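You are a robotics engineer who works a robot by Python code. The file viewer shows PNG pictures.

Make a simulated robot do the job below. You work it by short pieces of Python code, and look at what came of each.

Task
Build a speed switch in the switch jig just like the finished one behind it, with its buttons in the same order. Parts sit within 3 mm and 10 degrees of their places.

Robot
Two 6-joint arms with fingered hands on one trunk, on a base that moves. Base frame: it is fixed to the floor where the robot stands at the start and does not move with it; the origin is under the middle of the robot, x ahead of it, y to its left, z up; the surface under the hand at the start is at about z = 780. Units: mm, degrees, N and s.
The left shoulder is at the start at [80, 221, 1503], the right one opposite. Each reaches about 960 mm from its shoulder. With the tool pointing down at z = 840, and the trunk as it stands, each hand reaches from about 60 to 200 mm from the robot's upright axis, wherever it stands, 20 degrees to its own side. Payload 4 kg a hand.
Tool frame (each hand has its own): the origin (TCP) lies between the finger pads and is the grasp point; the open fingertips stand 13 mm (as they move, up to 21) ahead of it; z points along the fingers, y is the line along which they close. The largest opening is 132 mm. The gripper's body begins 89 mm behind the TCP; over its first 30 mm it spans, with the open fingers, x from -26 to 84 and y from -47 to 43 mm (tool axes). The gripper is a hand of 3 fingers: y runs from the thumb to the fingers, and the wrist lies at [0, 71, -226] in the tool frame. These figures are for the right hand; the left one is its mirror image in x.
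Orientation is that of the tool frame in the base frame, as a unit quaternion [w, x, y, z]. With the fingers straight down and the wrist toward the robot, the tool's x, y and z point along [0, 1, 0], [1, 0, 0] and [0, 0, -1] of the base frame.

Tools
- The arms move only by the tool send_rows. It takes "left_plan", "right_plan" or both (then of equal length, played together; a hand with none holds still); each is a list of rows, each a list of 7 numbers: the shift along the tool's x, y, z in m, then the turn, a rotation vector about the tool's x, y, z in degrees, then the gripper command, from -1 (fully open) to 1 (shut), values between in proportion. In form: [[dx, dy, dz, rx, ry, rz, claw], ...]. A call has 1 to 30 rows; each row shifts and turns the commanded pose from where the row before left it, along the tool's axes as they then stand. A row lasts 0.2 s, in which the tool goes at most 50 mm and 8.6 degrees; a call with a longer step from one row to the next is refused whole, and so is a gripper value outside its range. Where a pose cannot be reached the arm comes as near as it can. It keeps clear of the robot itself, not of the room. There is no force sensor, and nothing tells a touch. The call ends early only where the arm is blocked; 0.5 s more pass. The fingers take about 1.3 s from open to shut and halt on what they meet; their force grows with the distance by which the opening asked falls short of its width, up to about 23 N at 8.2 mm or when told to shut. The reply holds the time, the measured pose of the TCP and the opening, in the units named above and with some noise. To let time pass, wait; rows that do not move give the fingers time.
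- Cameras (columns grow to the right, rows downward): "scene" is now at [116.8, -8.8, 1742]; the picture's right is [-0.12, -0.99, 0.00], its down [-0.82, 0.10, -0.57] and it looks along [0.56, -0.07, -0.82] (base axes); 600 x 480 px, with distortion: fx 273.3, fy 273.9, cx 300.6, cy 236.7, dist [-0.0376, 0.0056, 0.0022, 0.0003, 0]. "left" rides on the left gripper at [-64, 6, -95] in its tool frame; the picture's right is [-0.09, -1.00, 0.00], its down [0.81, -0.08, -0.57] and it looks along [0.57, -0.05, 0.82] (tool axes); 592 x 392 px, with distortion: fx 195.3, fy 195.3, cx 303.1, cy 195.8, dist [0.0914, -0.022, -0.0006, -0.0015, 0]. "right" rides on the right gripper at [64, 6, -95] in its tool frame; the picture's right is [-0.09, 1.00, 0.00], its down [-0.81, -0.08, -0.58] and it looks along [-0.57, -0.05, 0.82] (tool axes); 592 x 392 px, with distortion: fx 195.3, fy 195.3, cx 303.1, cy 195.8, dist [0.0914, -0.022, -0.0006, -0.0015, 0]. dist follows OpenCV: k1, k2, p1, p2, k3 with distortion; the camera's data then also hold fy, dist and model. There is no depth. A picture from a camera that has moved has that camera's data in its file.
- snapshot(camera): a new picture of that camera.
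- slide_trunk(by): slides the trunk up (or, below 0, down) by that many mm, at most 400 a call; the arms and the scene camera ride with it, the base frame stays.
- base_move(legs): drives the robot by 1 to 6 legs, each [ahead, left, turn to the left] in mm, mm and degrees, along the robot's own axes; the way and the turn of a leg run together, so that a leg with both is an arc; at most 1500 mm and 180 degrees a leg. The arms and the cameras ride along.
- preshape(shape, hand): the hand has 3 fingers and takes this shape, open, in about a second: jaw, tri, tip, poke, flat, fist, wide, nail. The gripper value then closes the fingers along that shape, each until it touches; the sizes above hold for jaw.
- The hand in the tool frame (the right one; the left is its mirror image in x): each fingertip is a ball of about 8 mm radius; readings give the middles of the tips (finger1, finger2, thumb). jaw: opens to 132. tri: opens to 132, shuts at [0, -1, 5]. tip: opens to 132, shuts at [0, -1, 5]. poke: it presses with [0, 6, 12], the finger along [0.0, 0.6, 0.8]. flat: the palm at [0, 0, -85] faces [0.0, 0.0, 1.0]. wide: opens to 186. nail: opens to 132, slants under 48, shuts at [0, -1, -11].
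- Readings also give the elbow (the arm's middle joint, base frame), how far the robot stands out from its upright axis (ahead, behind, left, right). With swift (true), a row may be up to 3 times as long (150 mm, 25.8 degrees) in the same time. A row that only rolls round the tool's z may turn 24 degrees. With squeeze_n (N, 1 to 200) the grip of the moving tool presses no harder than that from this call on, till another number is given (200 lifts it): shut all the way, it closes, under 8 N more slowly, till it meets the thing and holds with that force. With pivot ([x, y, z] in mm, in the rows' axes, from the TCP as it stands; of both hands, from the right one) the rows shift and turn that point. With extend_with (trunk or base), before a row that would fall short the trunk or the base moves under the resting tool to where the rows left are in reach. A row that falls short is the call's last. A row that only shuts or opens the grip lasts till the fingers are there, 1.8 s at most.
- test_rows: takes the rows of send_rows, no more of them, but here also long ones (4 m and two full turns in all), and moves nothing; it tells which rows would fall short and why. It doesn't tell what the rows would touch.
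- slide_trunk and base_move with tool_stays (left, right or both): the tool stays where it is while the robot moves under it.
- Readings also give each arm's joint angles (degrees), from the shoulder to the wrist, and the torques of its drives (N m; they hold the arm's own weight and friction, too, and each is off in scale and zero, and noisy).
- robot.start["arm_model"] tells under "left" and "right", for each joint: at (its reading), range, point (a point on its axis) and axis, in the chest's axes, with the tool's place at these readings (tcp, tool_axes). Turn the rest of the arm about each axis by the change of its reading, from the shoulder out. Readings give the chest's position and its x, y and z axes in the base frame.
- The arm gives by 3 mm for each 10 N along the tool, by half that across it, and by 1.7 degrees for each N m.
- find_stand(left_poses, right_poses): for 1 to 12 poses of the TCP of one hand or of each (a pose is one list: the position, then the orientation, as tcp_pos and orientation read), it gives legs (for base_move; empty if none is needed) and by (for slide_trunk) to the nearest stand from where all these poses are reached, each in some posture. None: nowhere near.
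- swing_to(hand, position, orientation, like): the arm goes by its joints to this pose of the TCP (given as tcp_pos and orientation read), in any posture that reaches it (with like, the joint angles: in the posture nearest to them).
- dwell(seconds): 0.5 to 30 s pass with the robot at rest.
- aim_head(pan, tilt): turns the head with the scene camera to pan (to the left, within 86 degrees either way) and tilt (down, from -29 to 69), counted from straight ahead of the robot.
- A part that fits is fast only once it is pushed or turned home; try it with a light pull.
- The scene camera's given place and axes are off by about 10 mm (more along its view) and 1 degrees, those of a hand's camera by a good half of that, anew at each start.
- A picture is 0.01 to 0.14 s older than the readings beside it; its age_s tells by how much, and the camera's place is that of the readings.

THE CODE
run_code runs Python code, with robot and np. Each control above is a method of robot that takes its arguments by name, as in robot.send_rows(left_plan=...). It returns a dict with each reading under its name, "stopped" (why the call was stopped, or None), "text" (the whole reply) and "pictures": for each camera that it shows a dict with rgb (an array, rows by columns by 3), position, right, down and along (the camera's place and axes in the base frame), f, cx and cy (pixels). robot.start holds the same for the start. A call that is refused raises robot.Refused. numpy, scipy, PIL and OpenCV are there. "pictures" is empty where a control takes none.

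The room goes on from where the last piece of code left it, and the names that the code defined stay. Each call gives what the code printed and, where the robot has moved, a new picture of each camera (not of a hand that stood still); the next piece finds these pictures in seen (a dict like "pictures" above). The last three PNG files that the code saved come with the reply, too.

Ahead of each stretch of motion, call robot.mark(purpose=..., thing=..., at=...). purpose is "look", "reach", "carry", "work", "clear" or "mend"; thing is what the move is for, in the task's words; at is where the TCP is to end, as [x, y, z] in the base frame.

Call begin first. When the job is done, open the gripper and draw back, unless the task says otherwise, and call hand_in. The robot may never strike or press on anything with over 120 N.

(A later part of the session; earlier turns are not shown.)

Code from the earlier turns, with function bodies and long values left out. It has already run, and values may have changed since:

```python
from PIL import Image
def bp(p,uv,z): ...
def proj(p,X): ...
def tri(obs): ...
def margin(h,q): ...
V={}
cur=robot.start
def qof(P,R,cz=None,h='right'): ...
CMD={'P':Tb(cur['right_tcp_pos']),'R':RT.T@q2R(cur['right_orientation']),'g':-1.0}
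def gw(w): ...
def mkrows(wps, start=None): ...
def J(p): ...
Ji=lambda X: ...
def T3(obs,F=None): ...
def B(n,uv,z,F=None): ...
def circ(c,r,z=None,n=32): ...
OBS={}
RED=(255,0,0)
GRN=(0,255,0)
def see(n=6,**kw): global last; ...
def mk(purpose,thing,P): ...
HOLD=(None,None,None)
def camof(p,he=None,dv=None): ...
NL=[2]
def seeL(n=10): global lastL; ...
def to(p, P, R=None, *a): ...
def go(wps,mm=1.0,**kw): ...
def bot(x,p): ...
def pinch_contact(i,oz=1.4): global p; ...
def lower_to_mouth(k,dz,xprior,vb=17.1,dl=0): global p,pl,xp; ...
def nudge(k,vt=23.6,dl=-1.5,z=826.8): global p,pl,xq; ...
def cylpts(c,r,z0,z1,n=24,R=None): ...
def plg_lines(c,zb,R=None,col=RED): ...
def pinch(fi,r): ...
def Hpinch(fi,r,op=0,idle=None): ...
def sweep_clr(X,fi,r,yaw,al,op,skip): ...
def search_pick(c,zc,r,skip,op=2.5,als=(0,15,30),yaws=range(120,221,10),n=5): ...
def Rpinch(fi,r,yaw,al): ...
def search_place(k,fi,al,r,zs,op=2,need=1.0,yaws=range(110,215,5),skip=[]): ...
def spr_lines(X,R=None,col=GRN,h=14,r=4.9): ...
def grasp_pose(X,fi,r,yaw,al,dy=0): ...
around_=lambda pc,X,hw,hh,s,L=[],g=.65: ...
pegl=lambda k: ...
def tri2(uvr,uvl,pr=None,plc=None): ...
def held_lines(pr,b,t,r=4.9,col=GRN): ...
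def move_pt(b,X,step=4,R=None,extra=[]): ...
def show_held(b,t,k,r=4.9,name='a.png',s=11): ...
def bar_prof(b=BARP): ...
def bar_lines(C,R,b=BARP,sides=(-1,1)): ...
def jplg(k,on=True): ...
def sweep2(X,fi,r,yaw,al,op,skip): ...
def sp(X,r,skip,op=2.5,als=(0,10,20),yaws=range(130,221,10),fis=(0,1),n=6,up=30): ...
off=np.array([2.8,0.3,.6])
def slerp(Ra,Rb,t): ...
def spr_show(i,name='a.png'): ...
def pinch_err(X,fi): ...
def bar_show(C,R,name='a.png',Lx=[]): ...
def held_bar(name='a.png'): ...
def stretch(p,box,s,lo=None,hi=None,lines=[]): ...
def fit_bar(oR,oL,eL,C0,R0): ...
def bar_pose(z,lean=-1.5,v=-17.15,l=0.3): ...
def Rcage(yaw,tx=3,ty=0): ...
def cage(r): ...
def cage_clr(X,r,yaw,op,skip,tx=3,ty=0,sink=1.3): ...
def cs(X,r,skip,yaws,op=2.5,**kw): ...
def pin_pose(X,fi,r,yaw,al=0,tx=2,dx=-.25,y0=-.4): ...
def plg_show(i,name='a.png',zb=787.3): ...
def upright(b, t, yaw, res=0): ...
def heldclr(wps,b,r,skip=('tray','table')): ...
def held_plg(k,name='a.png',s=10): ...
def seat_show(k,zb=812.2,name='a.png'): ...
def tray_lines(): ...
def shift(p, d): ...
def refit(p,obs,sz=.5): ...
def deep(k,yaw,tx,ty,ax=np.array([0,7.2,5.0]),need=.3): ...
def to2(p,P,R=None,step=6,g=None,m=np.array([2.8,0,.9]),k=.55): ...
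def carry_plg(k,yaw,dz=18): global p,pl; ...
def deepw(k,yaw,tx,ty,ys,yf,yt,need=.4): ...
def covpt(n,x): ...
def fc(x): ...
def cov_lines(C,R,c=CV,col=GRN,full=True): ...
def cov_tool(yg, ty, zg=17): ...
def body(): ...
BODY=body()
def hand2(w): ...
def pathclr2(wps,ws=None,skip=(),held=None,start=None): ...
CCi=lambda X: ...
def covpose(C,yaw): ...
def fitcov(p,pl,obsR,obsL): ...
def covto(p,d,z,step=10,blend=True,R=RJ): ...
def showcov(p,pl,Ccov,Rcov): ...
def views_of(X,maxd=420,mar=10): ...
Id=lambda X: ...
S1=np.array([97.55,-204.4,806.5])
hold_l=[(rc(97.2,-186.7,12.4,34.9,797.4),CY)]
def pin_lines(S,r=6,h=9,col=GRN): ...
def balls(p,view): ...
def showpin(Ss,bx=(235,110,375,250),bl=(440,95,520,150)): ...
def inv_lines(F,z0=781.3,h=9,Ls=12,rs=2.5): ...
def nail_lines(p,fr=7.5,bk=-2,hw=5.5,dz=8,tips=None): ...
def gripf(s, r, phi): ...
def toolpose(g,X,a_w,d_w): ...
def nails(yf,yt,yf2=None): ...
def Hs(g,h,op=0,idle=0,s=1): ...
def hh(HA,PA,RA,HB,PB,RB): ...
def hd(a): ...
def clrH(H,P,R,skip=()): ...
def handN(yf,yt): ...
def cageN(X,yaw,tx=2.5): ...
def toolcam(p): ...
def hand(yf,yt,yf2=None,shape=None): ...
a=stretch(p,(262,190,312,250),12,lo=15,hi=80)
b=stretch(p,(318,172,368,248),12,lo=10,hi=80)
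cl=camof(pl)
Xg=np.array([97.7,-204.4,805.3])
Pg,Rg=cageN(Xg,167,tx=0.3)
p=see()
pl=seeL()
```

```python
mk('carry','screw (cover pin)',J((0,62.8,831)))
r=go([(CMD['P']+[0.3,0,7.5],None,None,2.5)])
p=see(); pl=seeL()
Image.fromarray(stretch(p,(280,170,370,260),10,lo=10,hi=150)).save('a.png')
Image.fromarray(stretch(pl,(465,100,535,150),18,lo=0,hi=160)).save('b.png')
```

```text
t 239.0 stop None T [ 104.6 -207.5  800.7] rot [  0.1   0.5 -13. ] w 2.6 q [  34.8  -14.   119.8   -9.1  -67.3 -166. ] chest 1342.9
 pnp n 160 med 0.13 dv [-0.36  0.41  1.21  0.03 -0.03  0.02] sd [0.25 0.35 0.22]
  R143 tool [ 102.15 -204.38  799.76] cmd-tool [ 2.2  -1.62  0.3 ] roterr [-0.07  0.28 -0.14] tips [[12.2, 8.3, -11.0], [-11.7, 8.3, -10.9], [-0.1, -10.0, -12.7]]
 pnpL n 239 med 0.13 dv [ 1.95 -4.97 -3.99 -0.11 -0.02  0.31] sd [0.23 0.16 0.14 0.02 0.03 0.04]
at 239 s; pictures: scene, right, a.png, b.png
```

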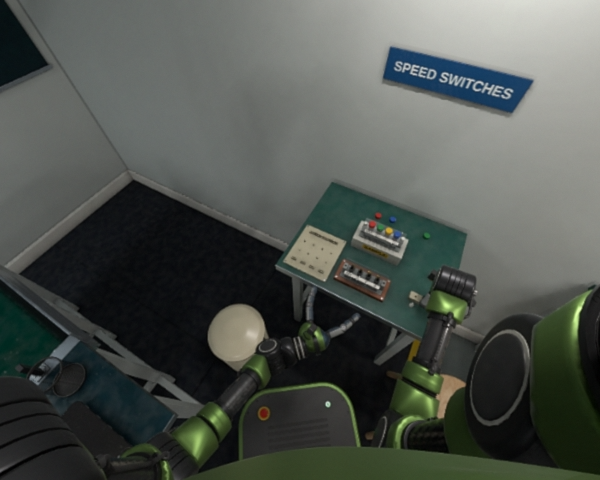

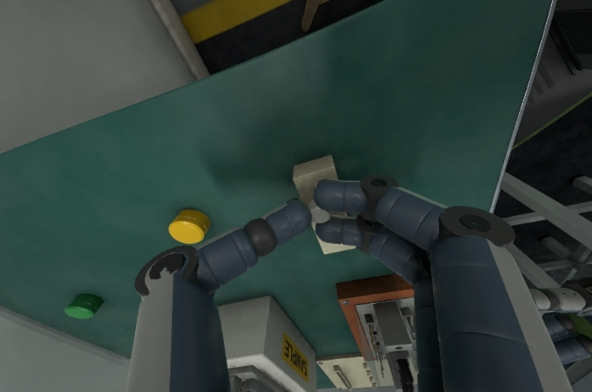

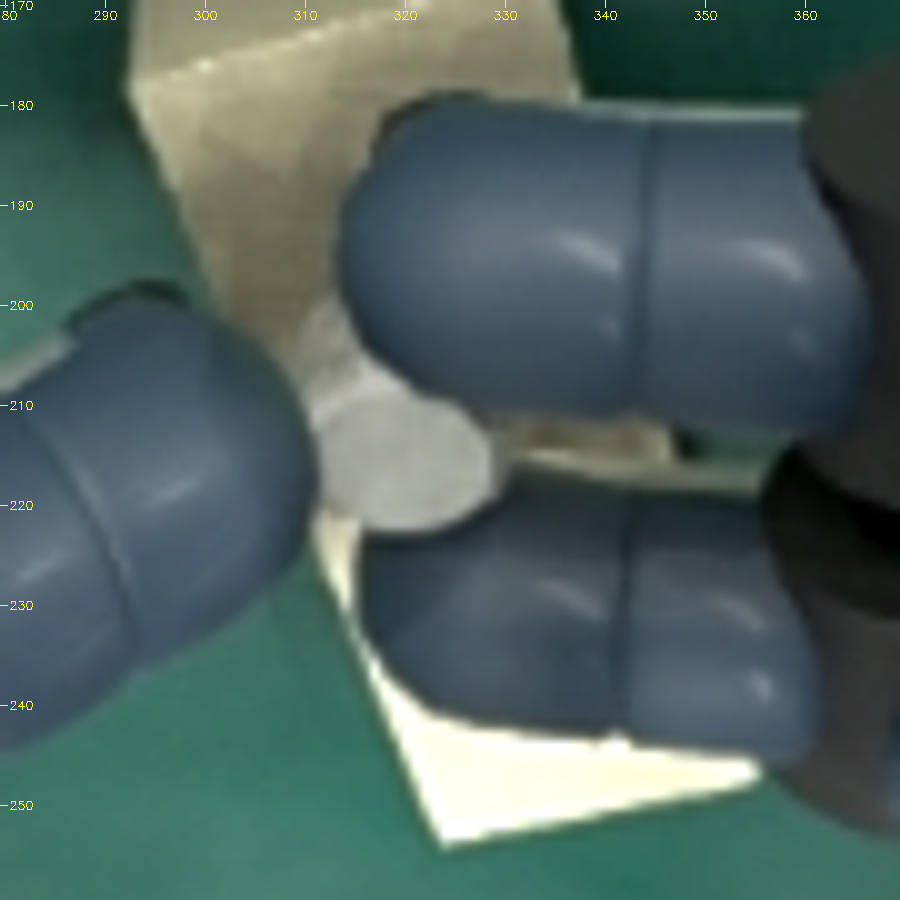

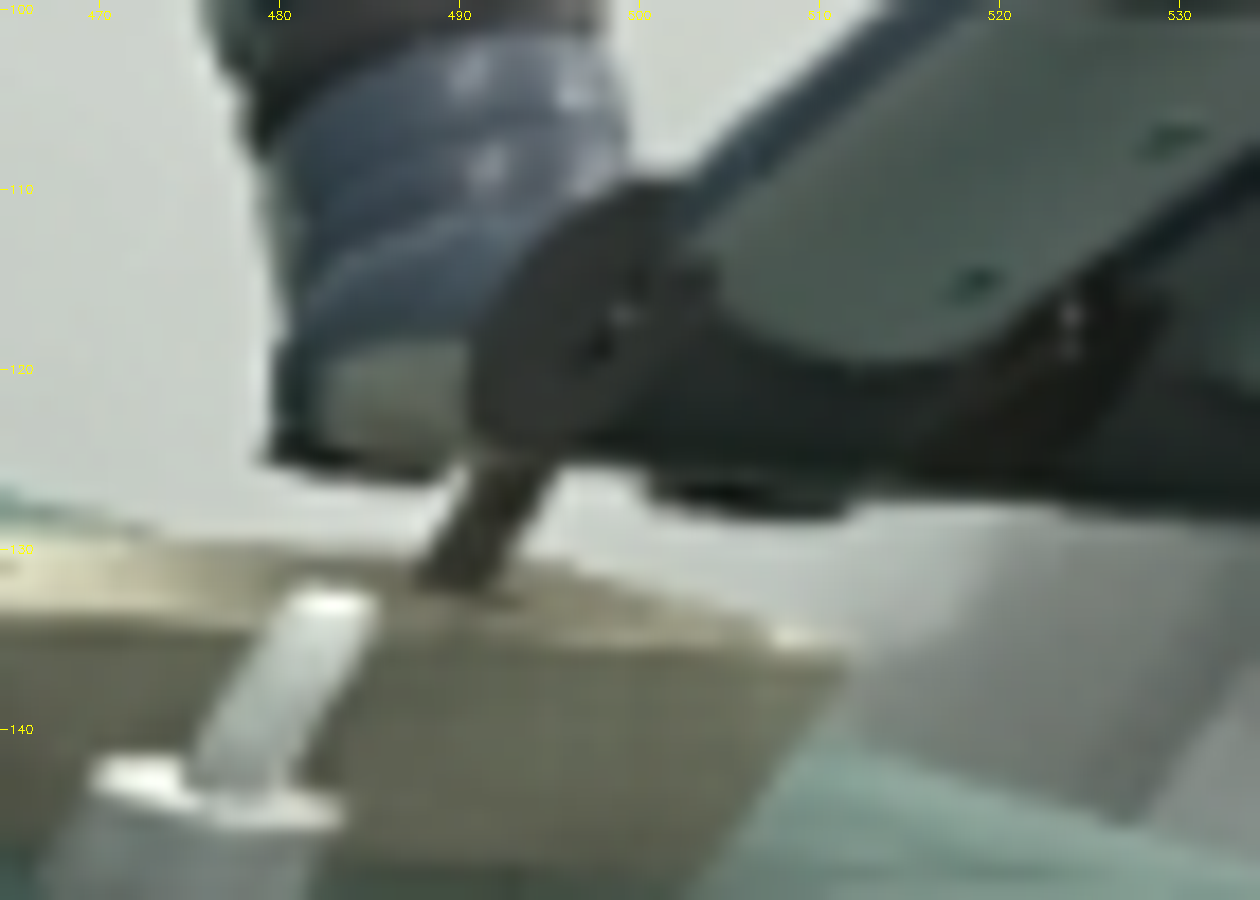

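```python
r=go([(CMD['P']+[0,0,6],None,None,3),(CMD['P']+[0,3,16],None,None,5)])
p=see(); pl=seeL()
Image.fromarray(stretch(p,(280,170,370,260),10,lo=10,hi=150)).save('a.png')
Image.fromarray(stretch(pl,(465,90,535,140),18,lo=0,hi=160)).save('b.png')
```

```text
t 240.4 stop None T [ 104.2 -204.6  814.9] rot [  0.1   0.5 -13. ] w 2.6 q [  34.3  -13.5  122.    -9.3  -70.  -166. ] chest 1342.9
 pnp n 211 med 0.11 dv [-0.04  0.08 -1.76  0.02  0.01 -0.05] sd [0.23 0.33 0.22]
  R144 tool [ 102.16 -202.4   815.25] cmd-tool [ 2.19 -0.59  0.82] roterr [-0.13  0.24 -0.19] tips [[12.2, 8.3, -11.0], [-11.7, 8.3, -10.9], [-0.1, -10.0, -12.7]]
 pnpL n 234 med 0.14 dv [ 1.95 -4.98 -3.98 -0.11 -0.02  0.32] sd [0.23 0.16 0.14 0.02 0.03 0.04]
at 240 s; pictures: scene, right, a.png, b.png
```

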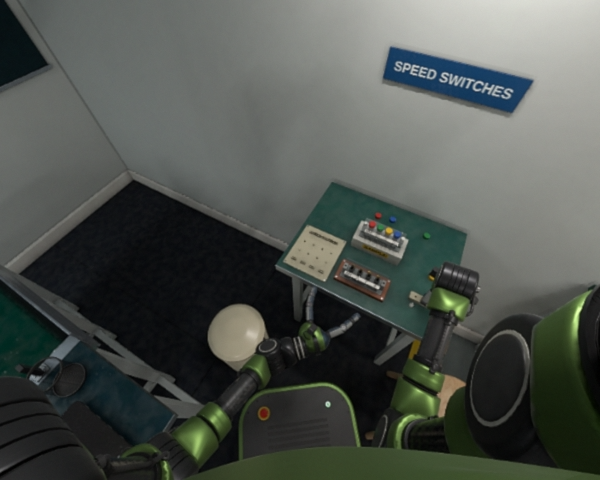

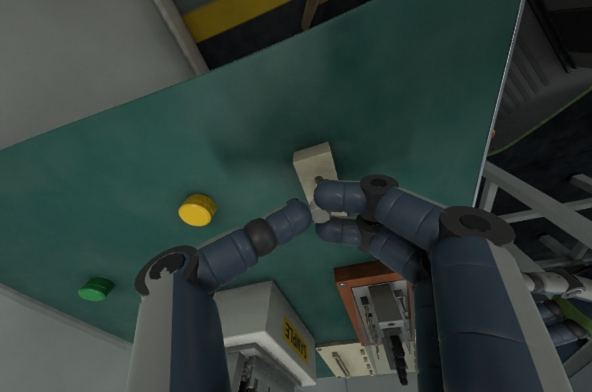

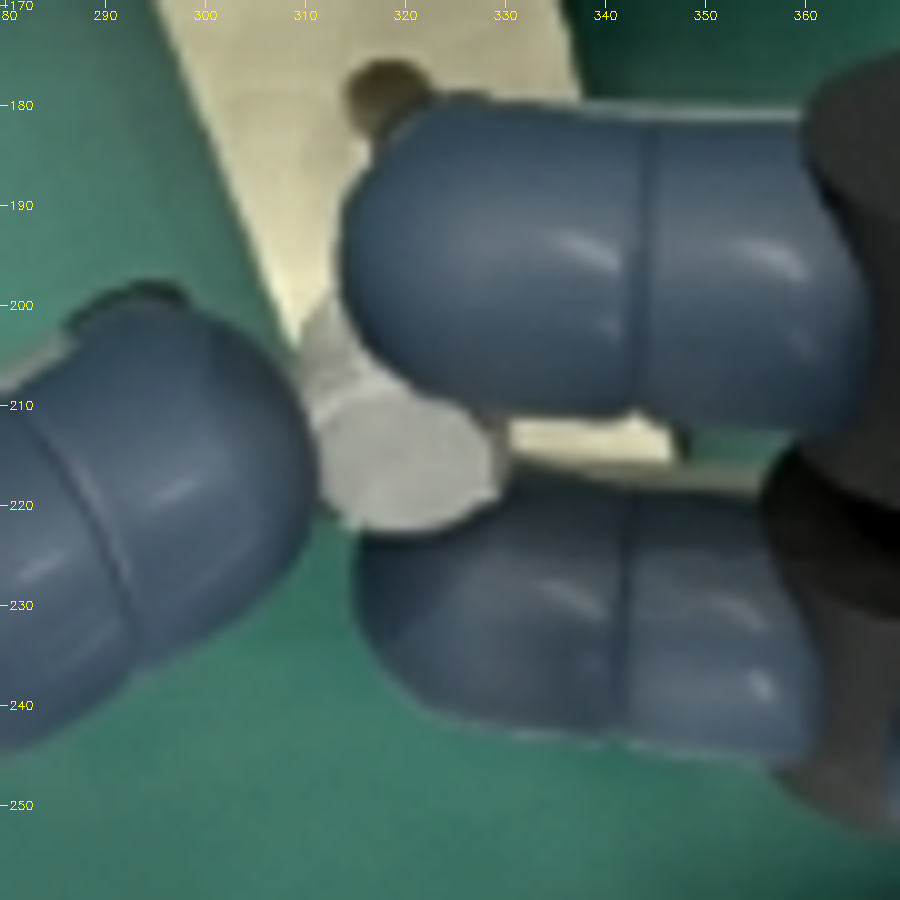

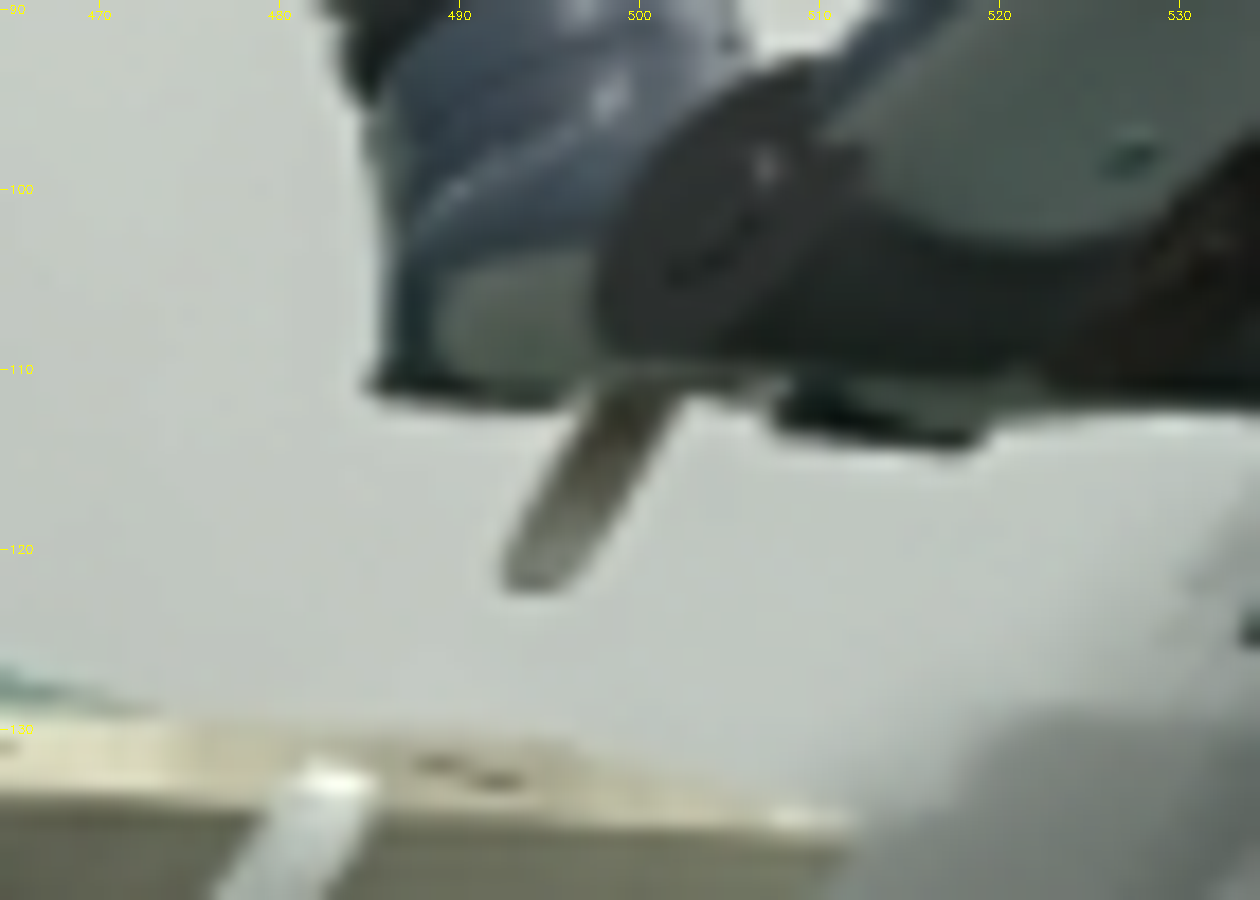

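```python
ct=toolcam(p); top=bp(ct,(319.6,215.7),-13.5); print('head top',top)
def intool(view,p):
    c=dict(camof(view)); R,P=p['R'],p['P']; c['position']=R.T@(c['position']-P)
    for k in ('right','down','along'): c[k]=R.T@c[k]
    return c
TIPOBS=[(intool(pl,p),(494.1,122.2))]
tip=np.array([top[0],top[1],7.5]); print(proj(intool(pl,p),tip),proj(intool(pl,p),tip-[0,0,12]))
HL=J((-.35,62.9,831.3))
Rp=Rcage(152,0.3); Pp=HL+[0,0,8]-Rp@tip; print(Pp)
wps=[(CMD['P']+[-2,25,22],None,None,18),(np.array([92,-100,866.]),slerp(CMD['R'],Rp,.4),None,32),(np.array([86,35,866.]),Rp,None,36),(Pp+off+[0,0,10],Rp,None,14),(Pp+off,Rp,None,5)]
def pathN(wps,H,held=None,skip=()):
    rows,path,e=mkrows(wps); print(len(rows),'clear',' '.join('%d:%s'%clrH(H,P-off,R,skip) for P,R in path)); print(' margin',[round(margin('right',qof(P,R))) for P,R in path])
    if held is not None: print(' held',' '.join('%d:%s'%clrH(held,P-off,R,skip) for P,R in path))
OBS.pop('sc1',None)
pathN(wps,np.r_[handN(9,-11),BODY],np.array([np.r_[tip-[0,0,2.5],2.5]]))
```

```text
head top [ -0.07   2.6  -13.5 ]
[492.41 123.08] [499.04 112.21]
[ 79.15  59.63 846.79]
13 clear 32:f0s 41:f0s 48:f0s 45:jcover 39:jcover 25:jps3 24:jps3 24:jps1 24:jps0 20:jps0 19:jps0 15:jps0 11:jps0
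 margin [9, 11, 17, 21, 21, 23, 22, 18, 15, 15, 15, 16, 16]
 held 21:holder 32:holder 41:holder 54:jcover 37:jcover 23:jps3 17:jps3 15:jps1 13:jps0 10:jps0 16:jps0 13:jcover 8:jcover
at 240 s; pictures: none, as the robot has not moved
```

```python
r=go(wps)
p=see(); pl=seeL()
def heldpin(p,top,tip,col=GRN):
    a=(tip-top); a/=np.linalg.norm(a); e1=np.cross(a,[0,1,0]); e1/=np.linalg.norm(e1); e2=np.cross(a,e1); L=[]
    for s,r_ in ((0,4.9),(1.1,6),(9.1,6),(9.1,2.45),(20,2.45),(21,1.5)):
        X=np.array([top+a*s+r_*(np.cos(t)*e1+np.sin(t)*e2) for t in np.linspace(0,2*np.pi,30)]); L.append((p['P']+X@p['R'].T,col))
    return L
def showhole(HL,top,tip,bx,bl):
    L=heldpin(p,top,tip)+[(circ(HL,3),RED),(circ(HL-[0,0,2],2.9),RED)]
    Image.fromarray(np.concatenate([stretch(p,bx,9,lines=L),stretch(p,bx,9)],1)).save('a.png')
    Image.fromarray(np.concatenate([stretch(pl,bl,14,lines=L),stretch(pl,bl,14)],1)).save('b.png')
showhole(HL,top,tip,(280,150,360,240),(250,50,300,100))
```

```text
t 243.4 stop None T [ 80.8  59.8 846.1] rot [ -0.1   0.7 -28. ] w 2.6 q [ -11.4    3.9  109.7  -38.3  -98.9 -116.7] chest 1343.0
 pnp n 148 med 0.08 dv [-0.73 -1.06  1.11  0.01 -0.03 -0.03] sd [0.15 0.28 0.14]
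  R145 tool [ 79.74  60.62 846.16] cmd-tool [ 2.21 -0.69  1.22] roterr [-0.01  0.36 -0.  ] tips [[12.2, 8.3, -11.0], [-11.7, 8.3, -10.9], [-0.1, -10.0, -12.7]]
 pnpL n 216 med 0.14 dv [ 1.9  -4.82 -3.99 -0.11 -0.03  0.33] sd [0.23 0.17 0.14 0.02 0.03 0.04]
at 243 s; pictures: scene, right, a.png, b.png
```

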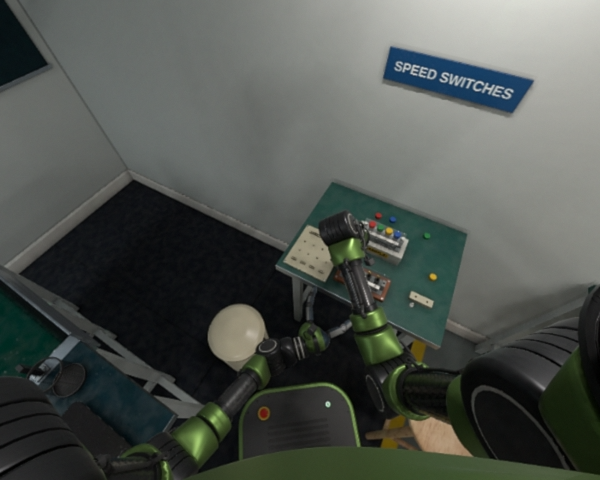

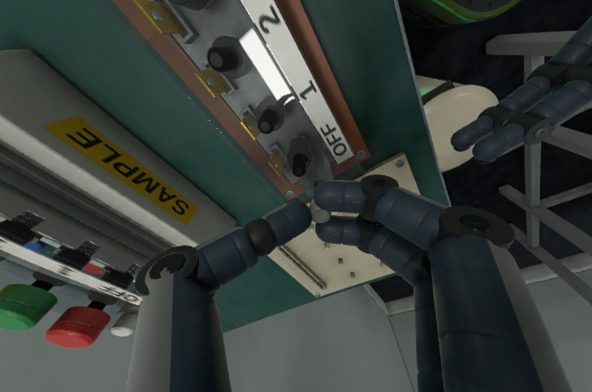

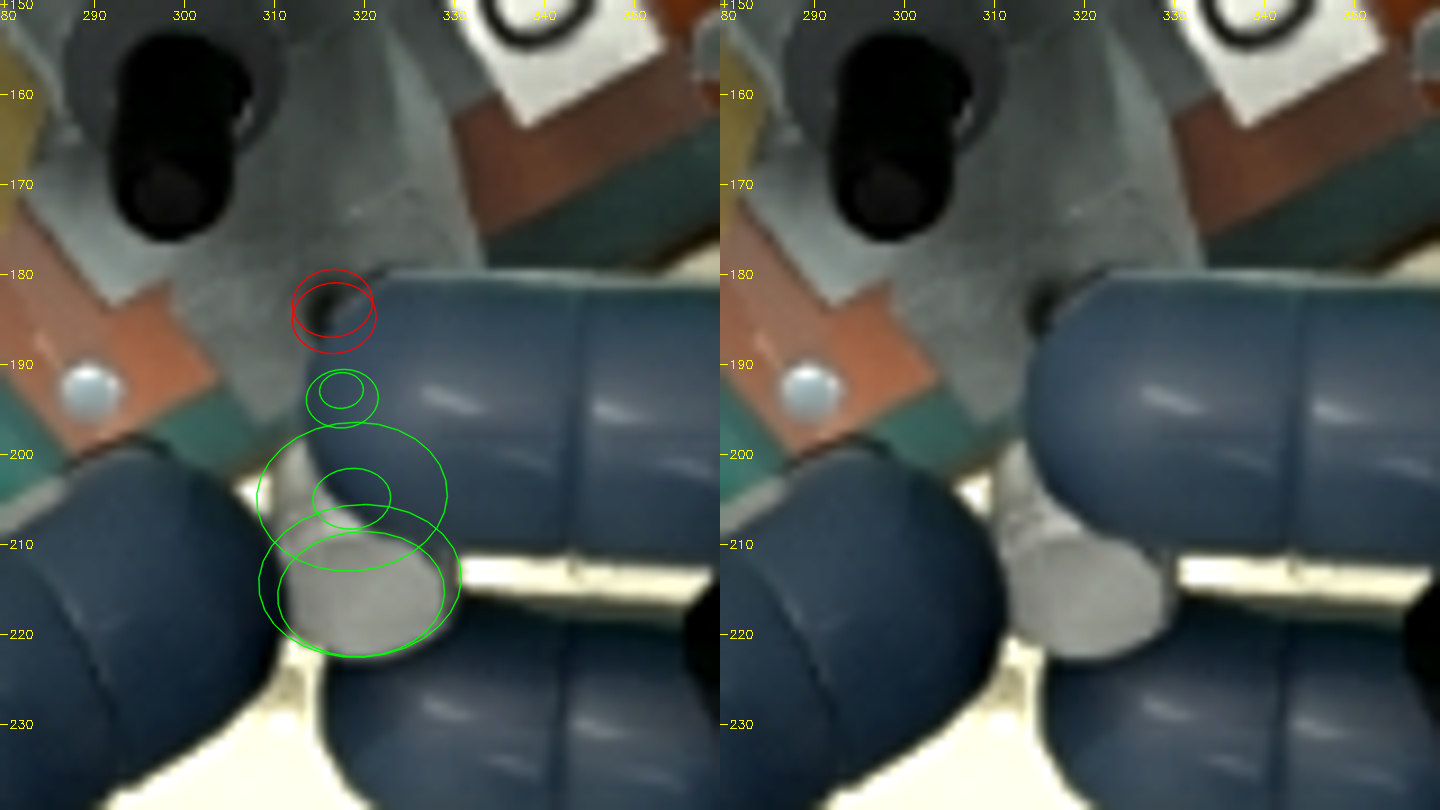

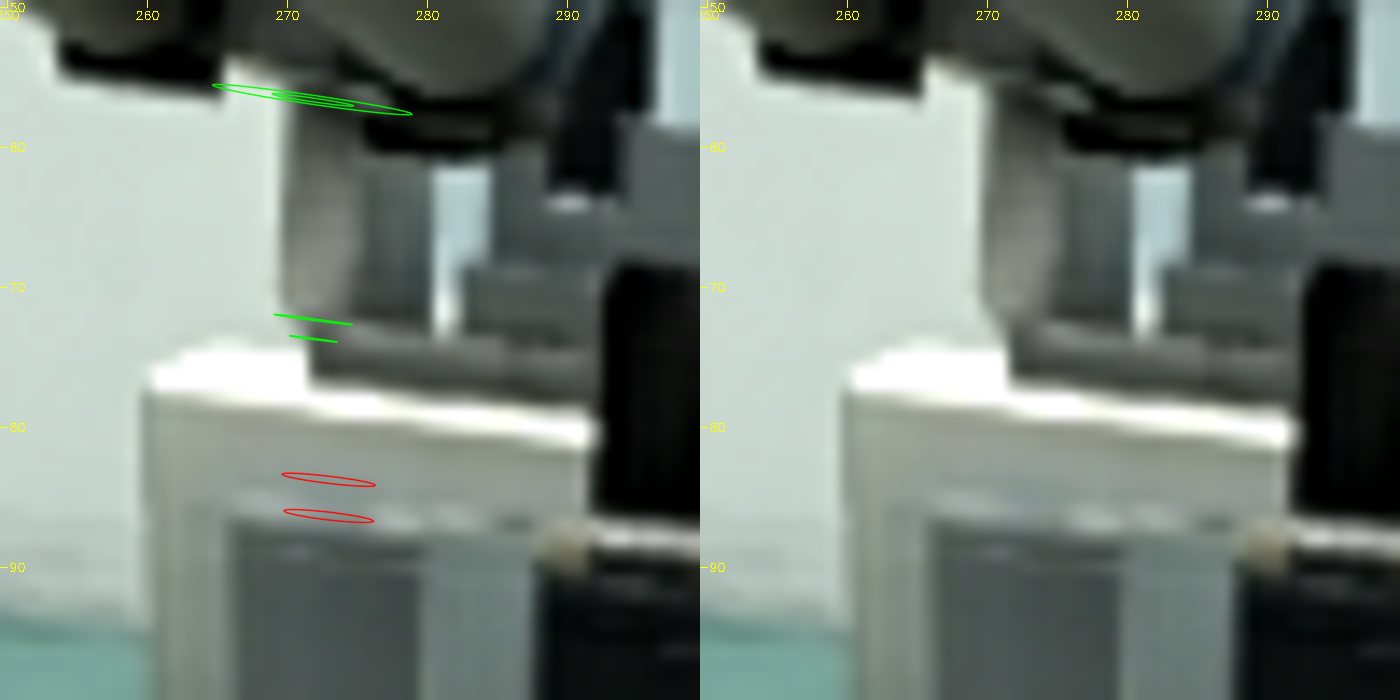

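```python
TIPOBS=TIPOBS[:1]+[(intool(pl,p),(272.4,73.0))]
print(tri(TIPOBS))
print(tri([(TIPOBS[0][0],(500.3,111.0)),(TIPOBS[1][0],(272.8,56.8))]))
print(T3([('R145',(316.6,184)),('L%d'%(NL[0]-1),(273,85.3))],Ji))
print(Ji(B('R145',(298.2,170.7),844.7)))
Image.fromarray(np.concatenate([stretch(pl,(258,48,288,93),24,lo=30,hi=170),stretch(p,(300,170,330,215),24,lo=15,hi=120)],1)).save('a.png')
```

```text
(array([0.76, 3.08, 6.63]), [array([-0.17,  0.26]), array([ 0.03, -0.4 ])])
(array([ 0.68,  2.18, -5.1 ]), [array([-0.46,  0.66]), array([ 0.07, -1.06])])
(array([ -0.38,  62.92, 830.14]), np.float64(0.0))
[ -0.33  41.95 844.7 ]
at 243 s; pictures: a.png
```

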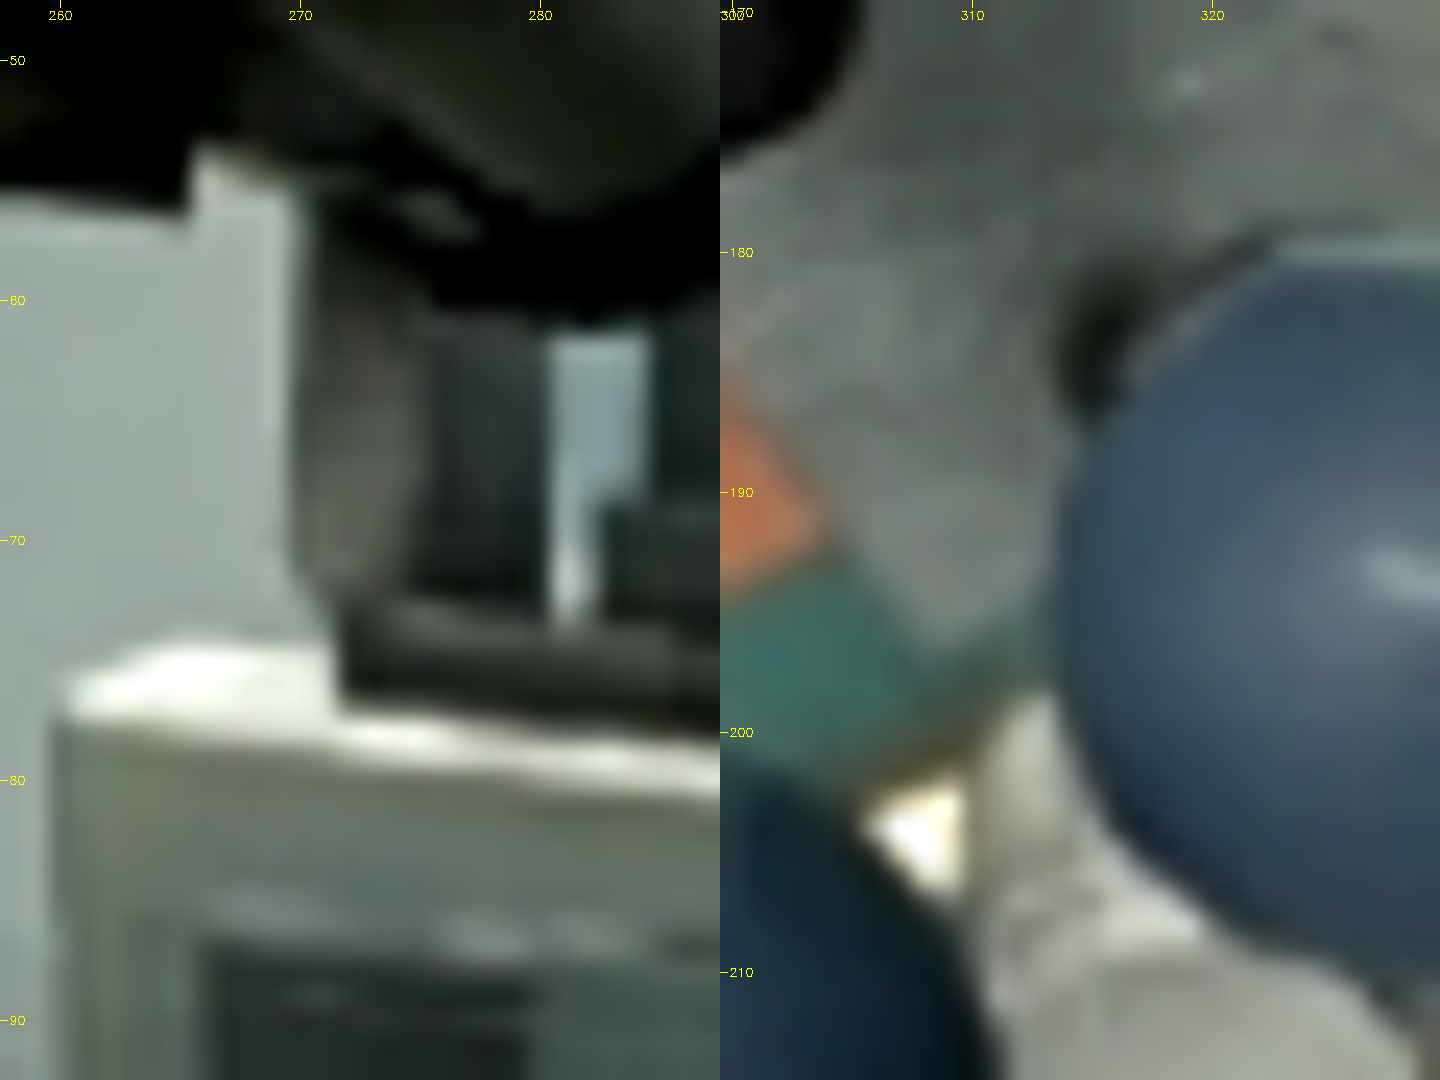

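```python
h144=B('R144',(318.3,179.3),797.4); c144=B('R144',(292.9,152.3),797.4)
print(h144)
Image.fromarray(np.concatenate([stretch(V['R143'],(280,140,370,260),7,lines=hold_l+[(circ(h144,3),RED)]),stretch(V['R144'],(280,140,370,260),7,lines=hold_l+[(circ(h144,3),RED)])],1)).save('c.png')
q=V['R143']; print('hole in tool at R143',q['R'].T@(h144-q['P']))
top=np.array([.4,2.6,-14.2]); tip=np.array([.75,3.8,6.7])
print('tip now',Ji(p['P']+p['R']@tip))
```

```text
[  97.47 -204.7   797.4 ]
hole in tool at R143 [1.37 4.47 2.4 ]
tip now [ -1.25  63.72 839.51]
at 243 s; pictures: c.png
```

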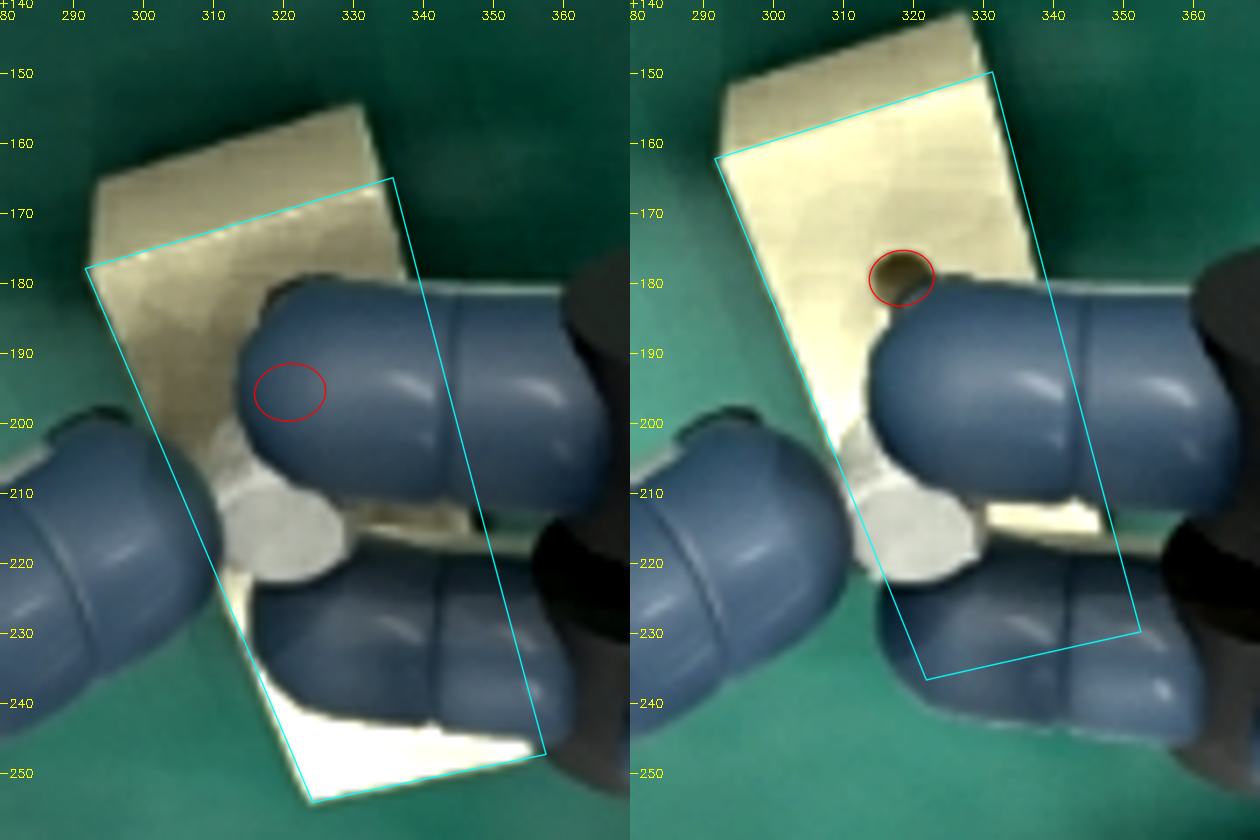

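```python
tip=np.array([.9,4.0,6.7])
Rp=upright(tip,top,152,.15)
r=go([to(p,HL+[0,0,1.2]-Rp@tip,Rp,2.5)])
p=see(); pl=seeL()
print('tip now',Ji(p['P']+p['R']@tip))
showhole(HL,top,tip,(280,150,360,240),(250,55,300,105))
```

```text
t 244.4 stop None T [ 82.1  58.5 840. ] rot [  0.6  -3.6 -28.1] w 1.9 q [ -13.3    2.   109.9  -41.8  -96.  -113.7] chest 1343.0
 pnp n 147 med 0.08 dv [-0.7   0.11  0.65 -0.06  0.01  0.01] sd [0.14 0.25 0.14]
  R146 tool [ 80.41  60.02 839.83] cmd-tool [ 2.2  -0.8   0.83] roterr [0.17 0.17 0.02] tips [[11.2, 7.9, -11.9], [-11.7, 8.3, -10.9], [-0.1, -10.0, -12.7]]
 pnpL n 215 med 0.14 dv [ 1.88 -4.77 -3.96 -0.11 -0.03  0.33] sd [0.23 0.17 0.14 0.02 0.03 0.04]
tip now [ -0.32  63.03 832.88]
at 244 s; pictures: scene, right, a.png, b.png
```

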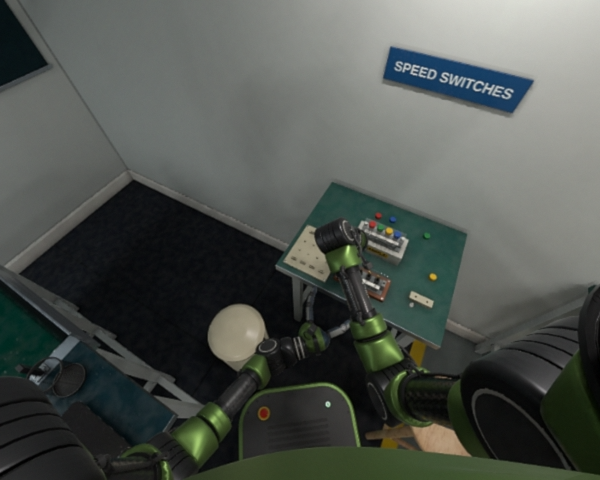

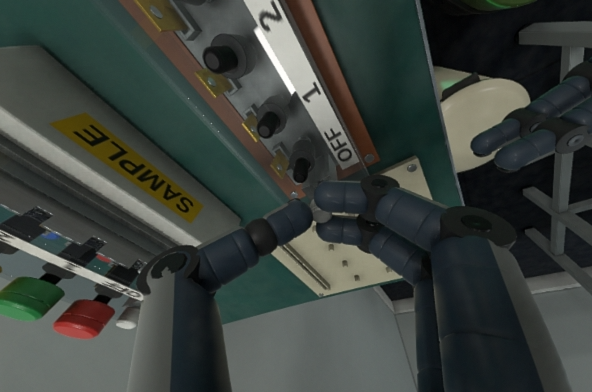

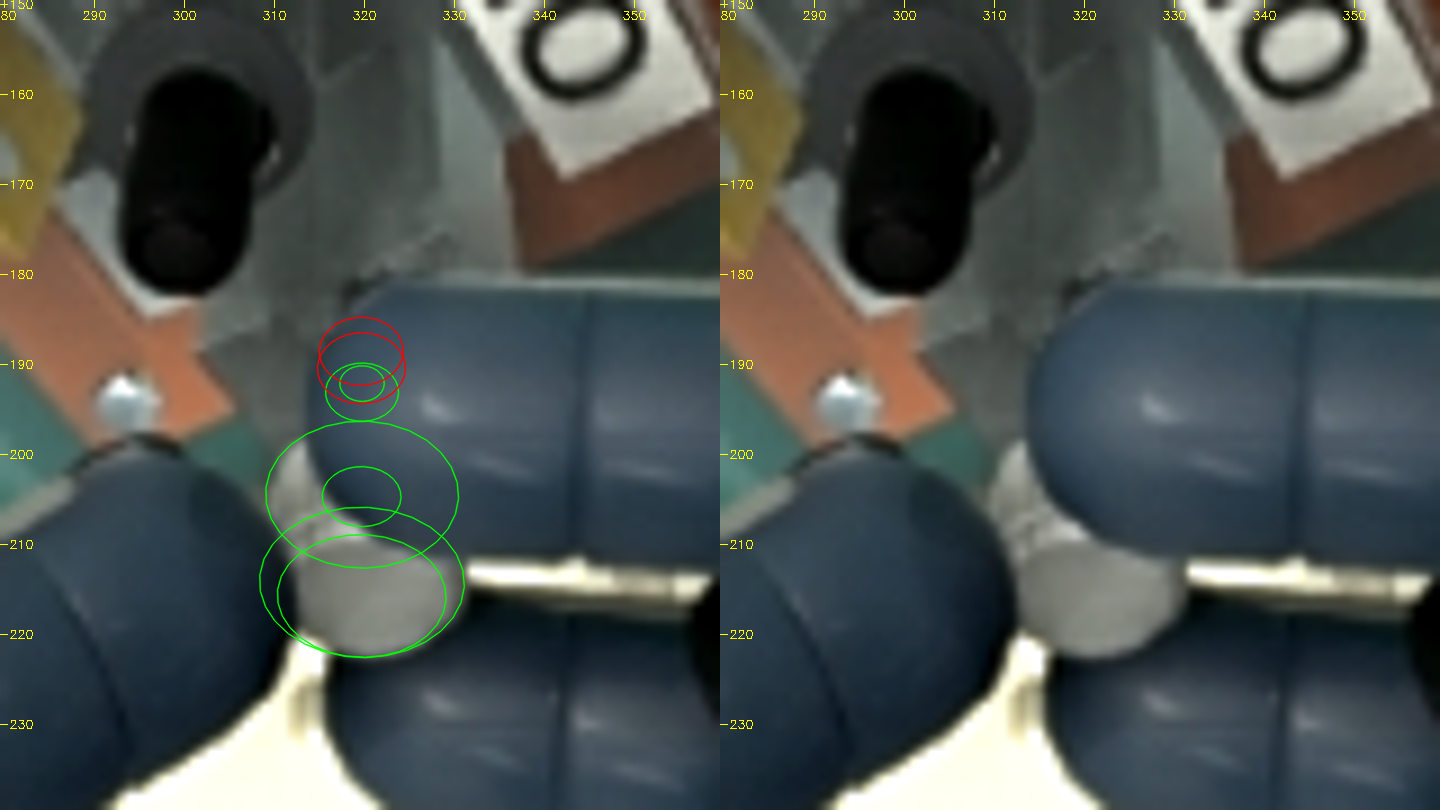

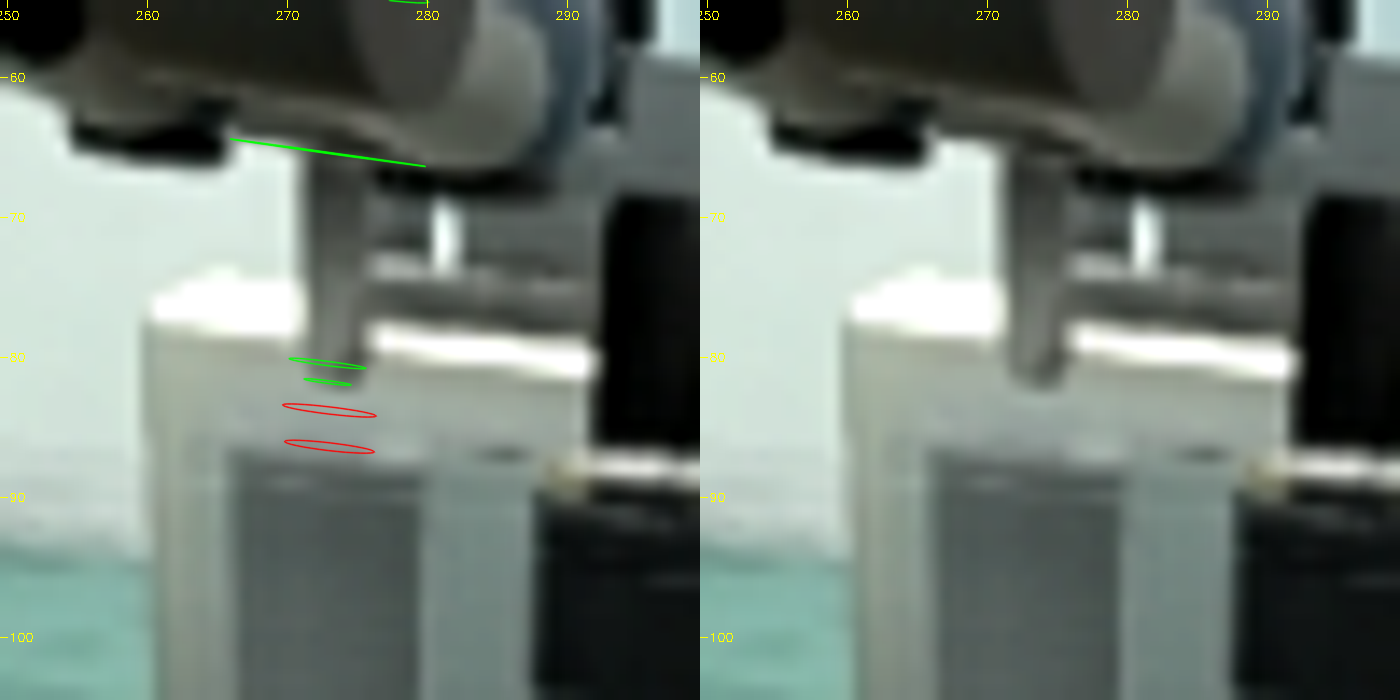

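```python
P1=CMD['P']+[-.25,.35,0]
r=go([(P1+[0,0,-2],None,None,2),(P1+[0,0,-7],None,None,1.7)])
p=see(); pl=seeL()
print('tip now',Ji(p['P']+p['R']@tip))
showhole(HL,top,tip,(280,150,360,240),(250,55,300,105))
```

```text
t 245.8 stop None T [ 80.9  59.4 834.9] rot [  0.6  -3.7 -28. ] w 2.0 q [ -13.3    1.6  109.3  -41.8  -95.1 -113. ] chest 1343.0
 pnp n 140 med 0.1 dv [ 0.45  0.23  0.27  0.03 -0.07 -0.09] sd [0.13 0.27 0.14]
  R147 tool [ 80.61  59.61 834.4 ] cmd-tool [ 1.75 -0.05 -0.74] roterr [0.22 0.17 0.02] tips [[11.2, 7.9, -11.9], [-11.7, 8.3, -10.9], [-0.1, -8.8, -13.7]]
 pnpL n 187 med 0.13 dv [ 1.89 -4.72 -4.03 -0.12 -0.03  0.34] sd [0.23 0.17 0.15 0.02 0.03 0.04]
tip now [ -0.11  62.64 827.46]
at 246 s; pictures: scene, right, a.png, b.png
```

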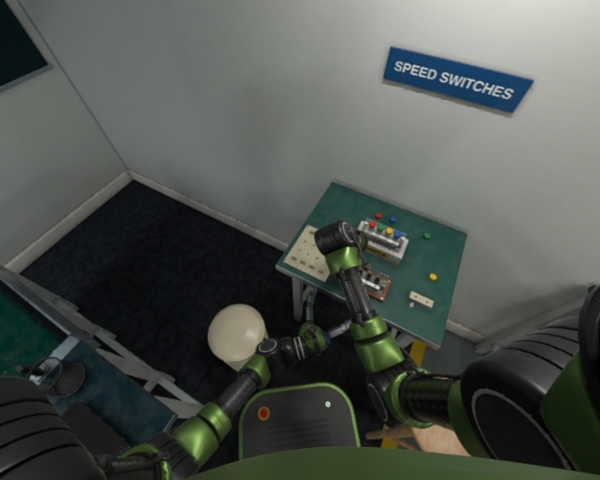

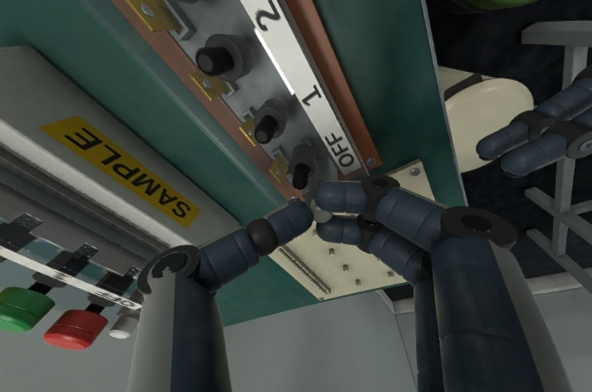

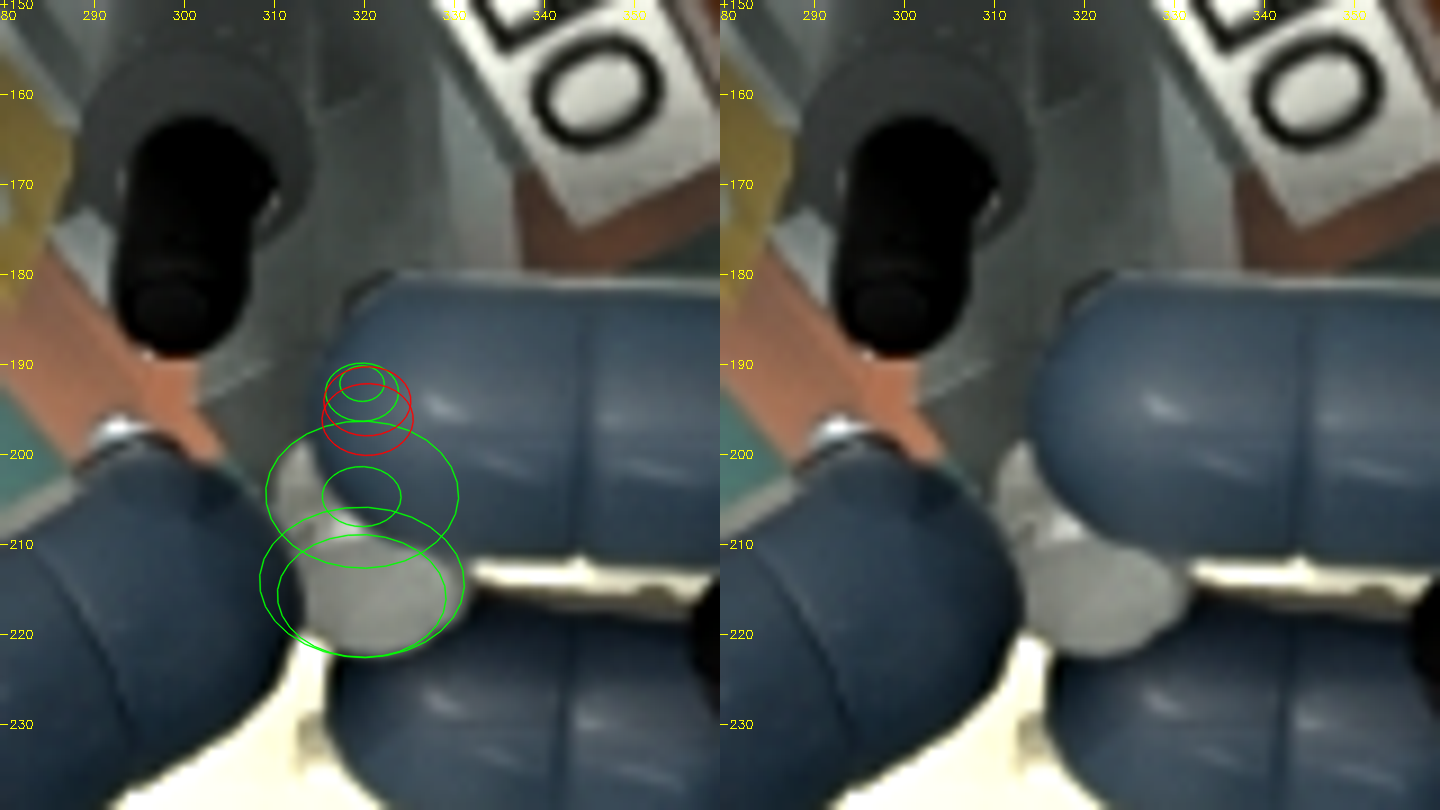

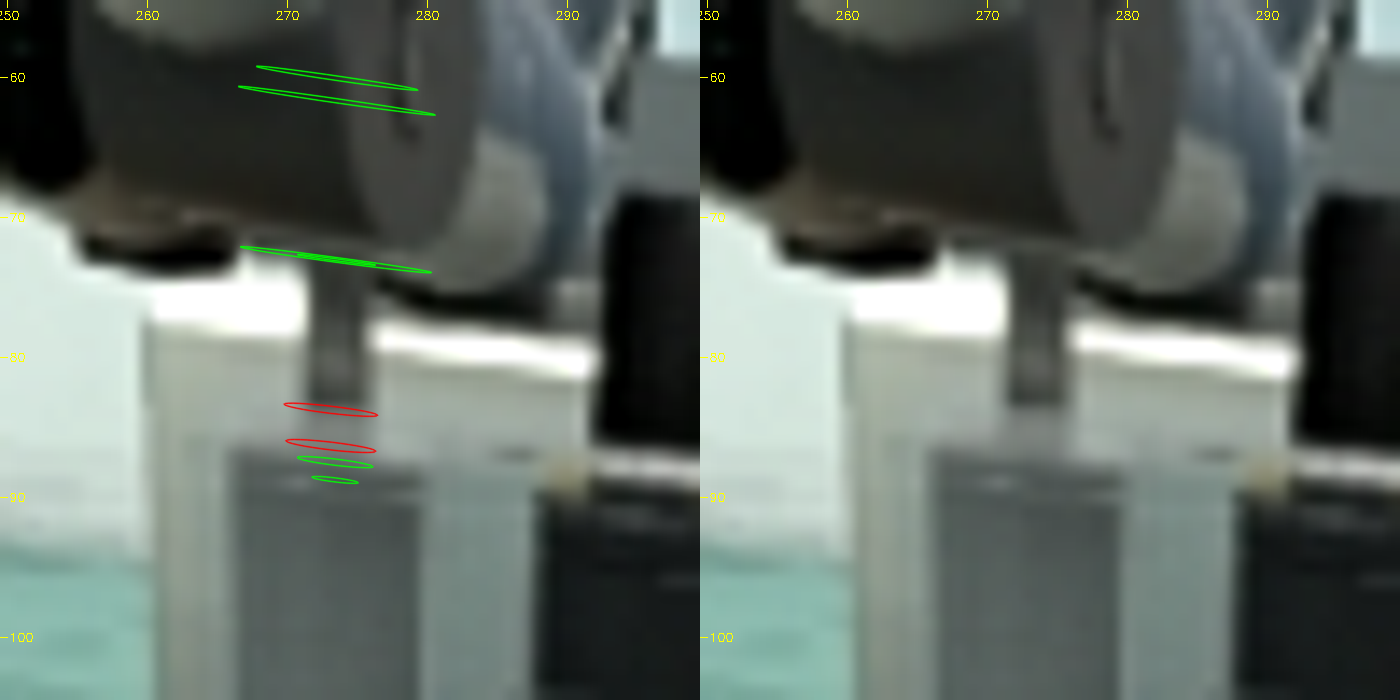

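```python
mk('work','screw (cover pin)',CMD['P']+[0,0,-6.5]-off)
r=go([(CMD['P']+[-.2,.2,-6.3],None,None,1.6)])
p=see(); pl=seeL()
print('tip now',Ji(p['P']+p['R']@tip),cur['right_joint torques'])
showhole(HL,top,tip,(280,160,360,250),(250,55,300,105))
```

```text
t 246.9 stop None T [ 82.1  58.3 828. ] rot [  0.4  -3.8 -28. ] w 2.1 q [ -13.4    1.4  108.4  -41.8  -94.4 -112.2] chest 1343.0
 pnp n 128 med 0.07 dv [ 0.05  0.1   0.88  0.03 -0.03  0.04] sd [0.13 0.38 0.14]
  R148 tool [ 80.16  60.48 827.8 ] cmd-tool [ 2.   -0.71 -0.44] roterr [ 0.14  0.08 -0.05] tips [[11.2, 7.9, -11.9], [-11.7, 8.3, -10.9], [-0.1, -8.8, -13.7]]
 pnpL n 176 med 0.12 dv [ 1.88 -4.78 -4.04 -0.12 -0.04  0.34] sd [0.23 0.17 0.15 0.02 0.03 0.04]
tip now [ -0.56  63.49 820.85] [0.59, 8.18, -1.15, 5.31, -0.38, 0.0, 0.56]
at 247 s; pictures: scene, right, a.png, b.png
```

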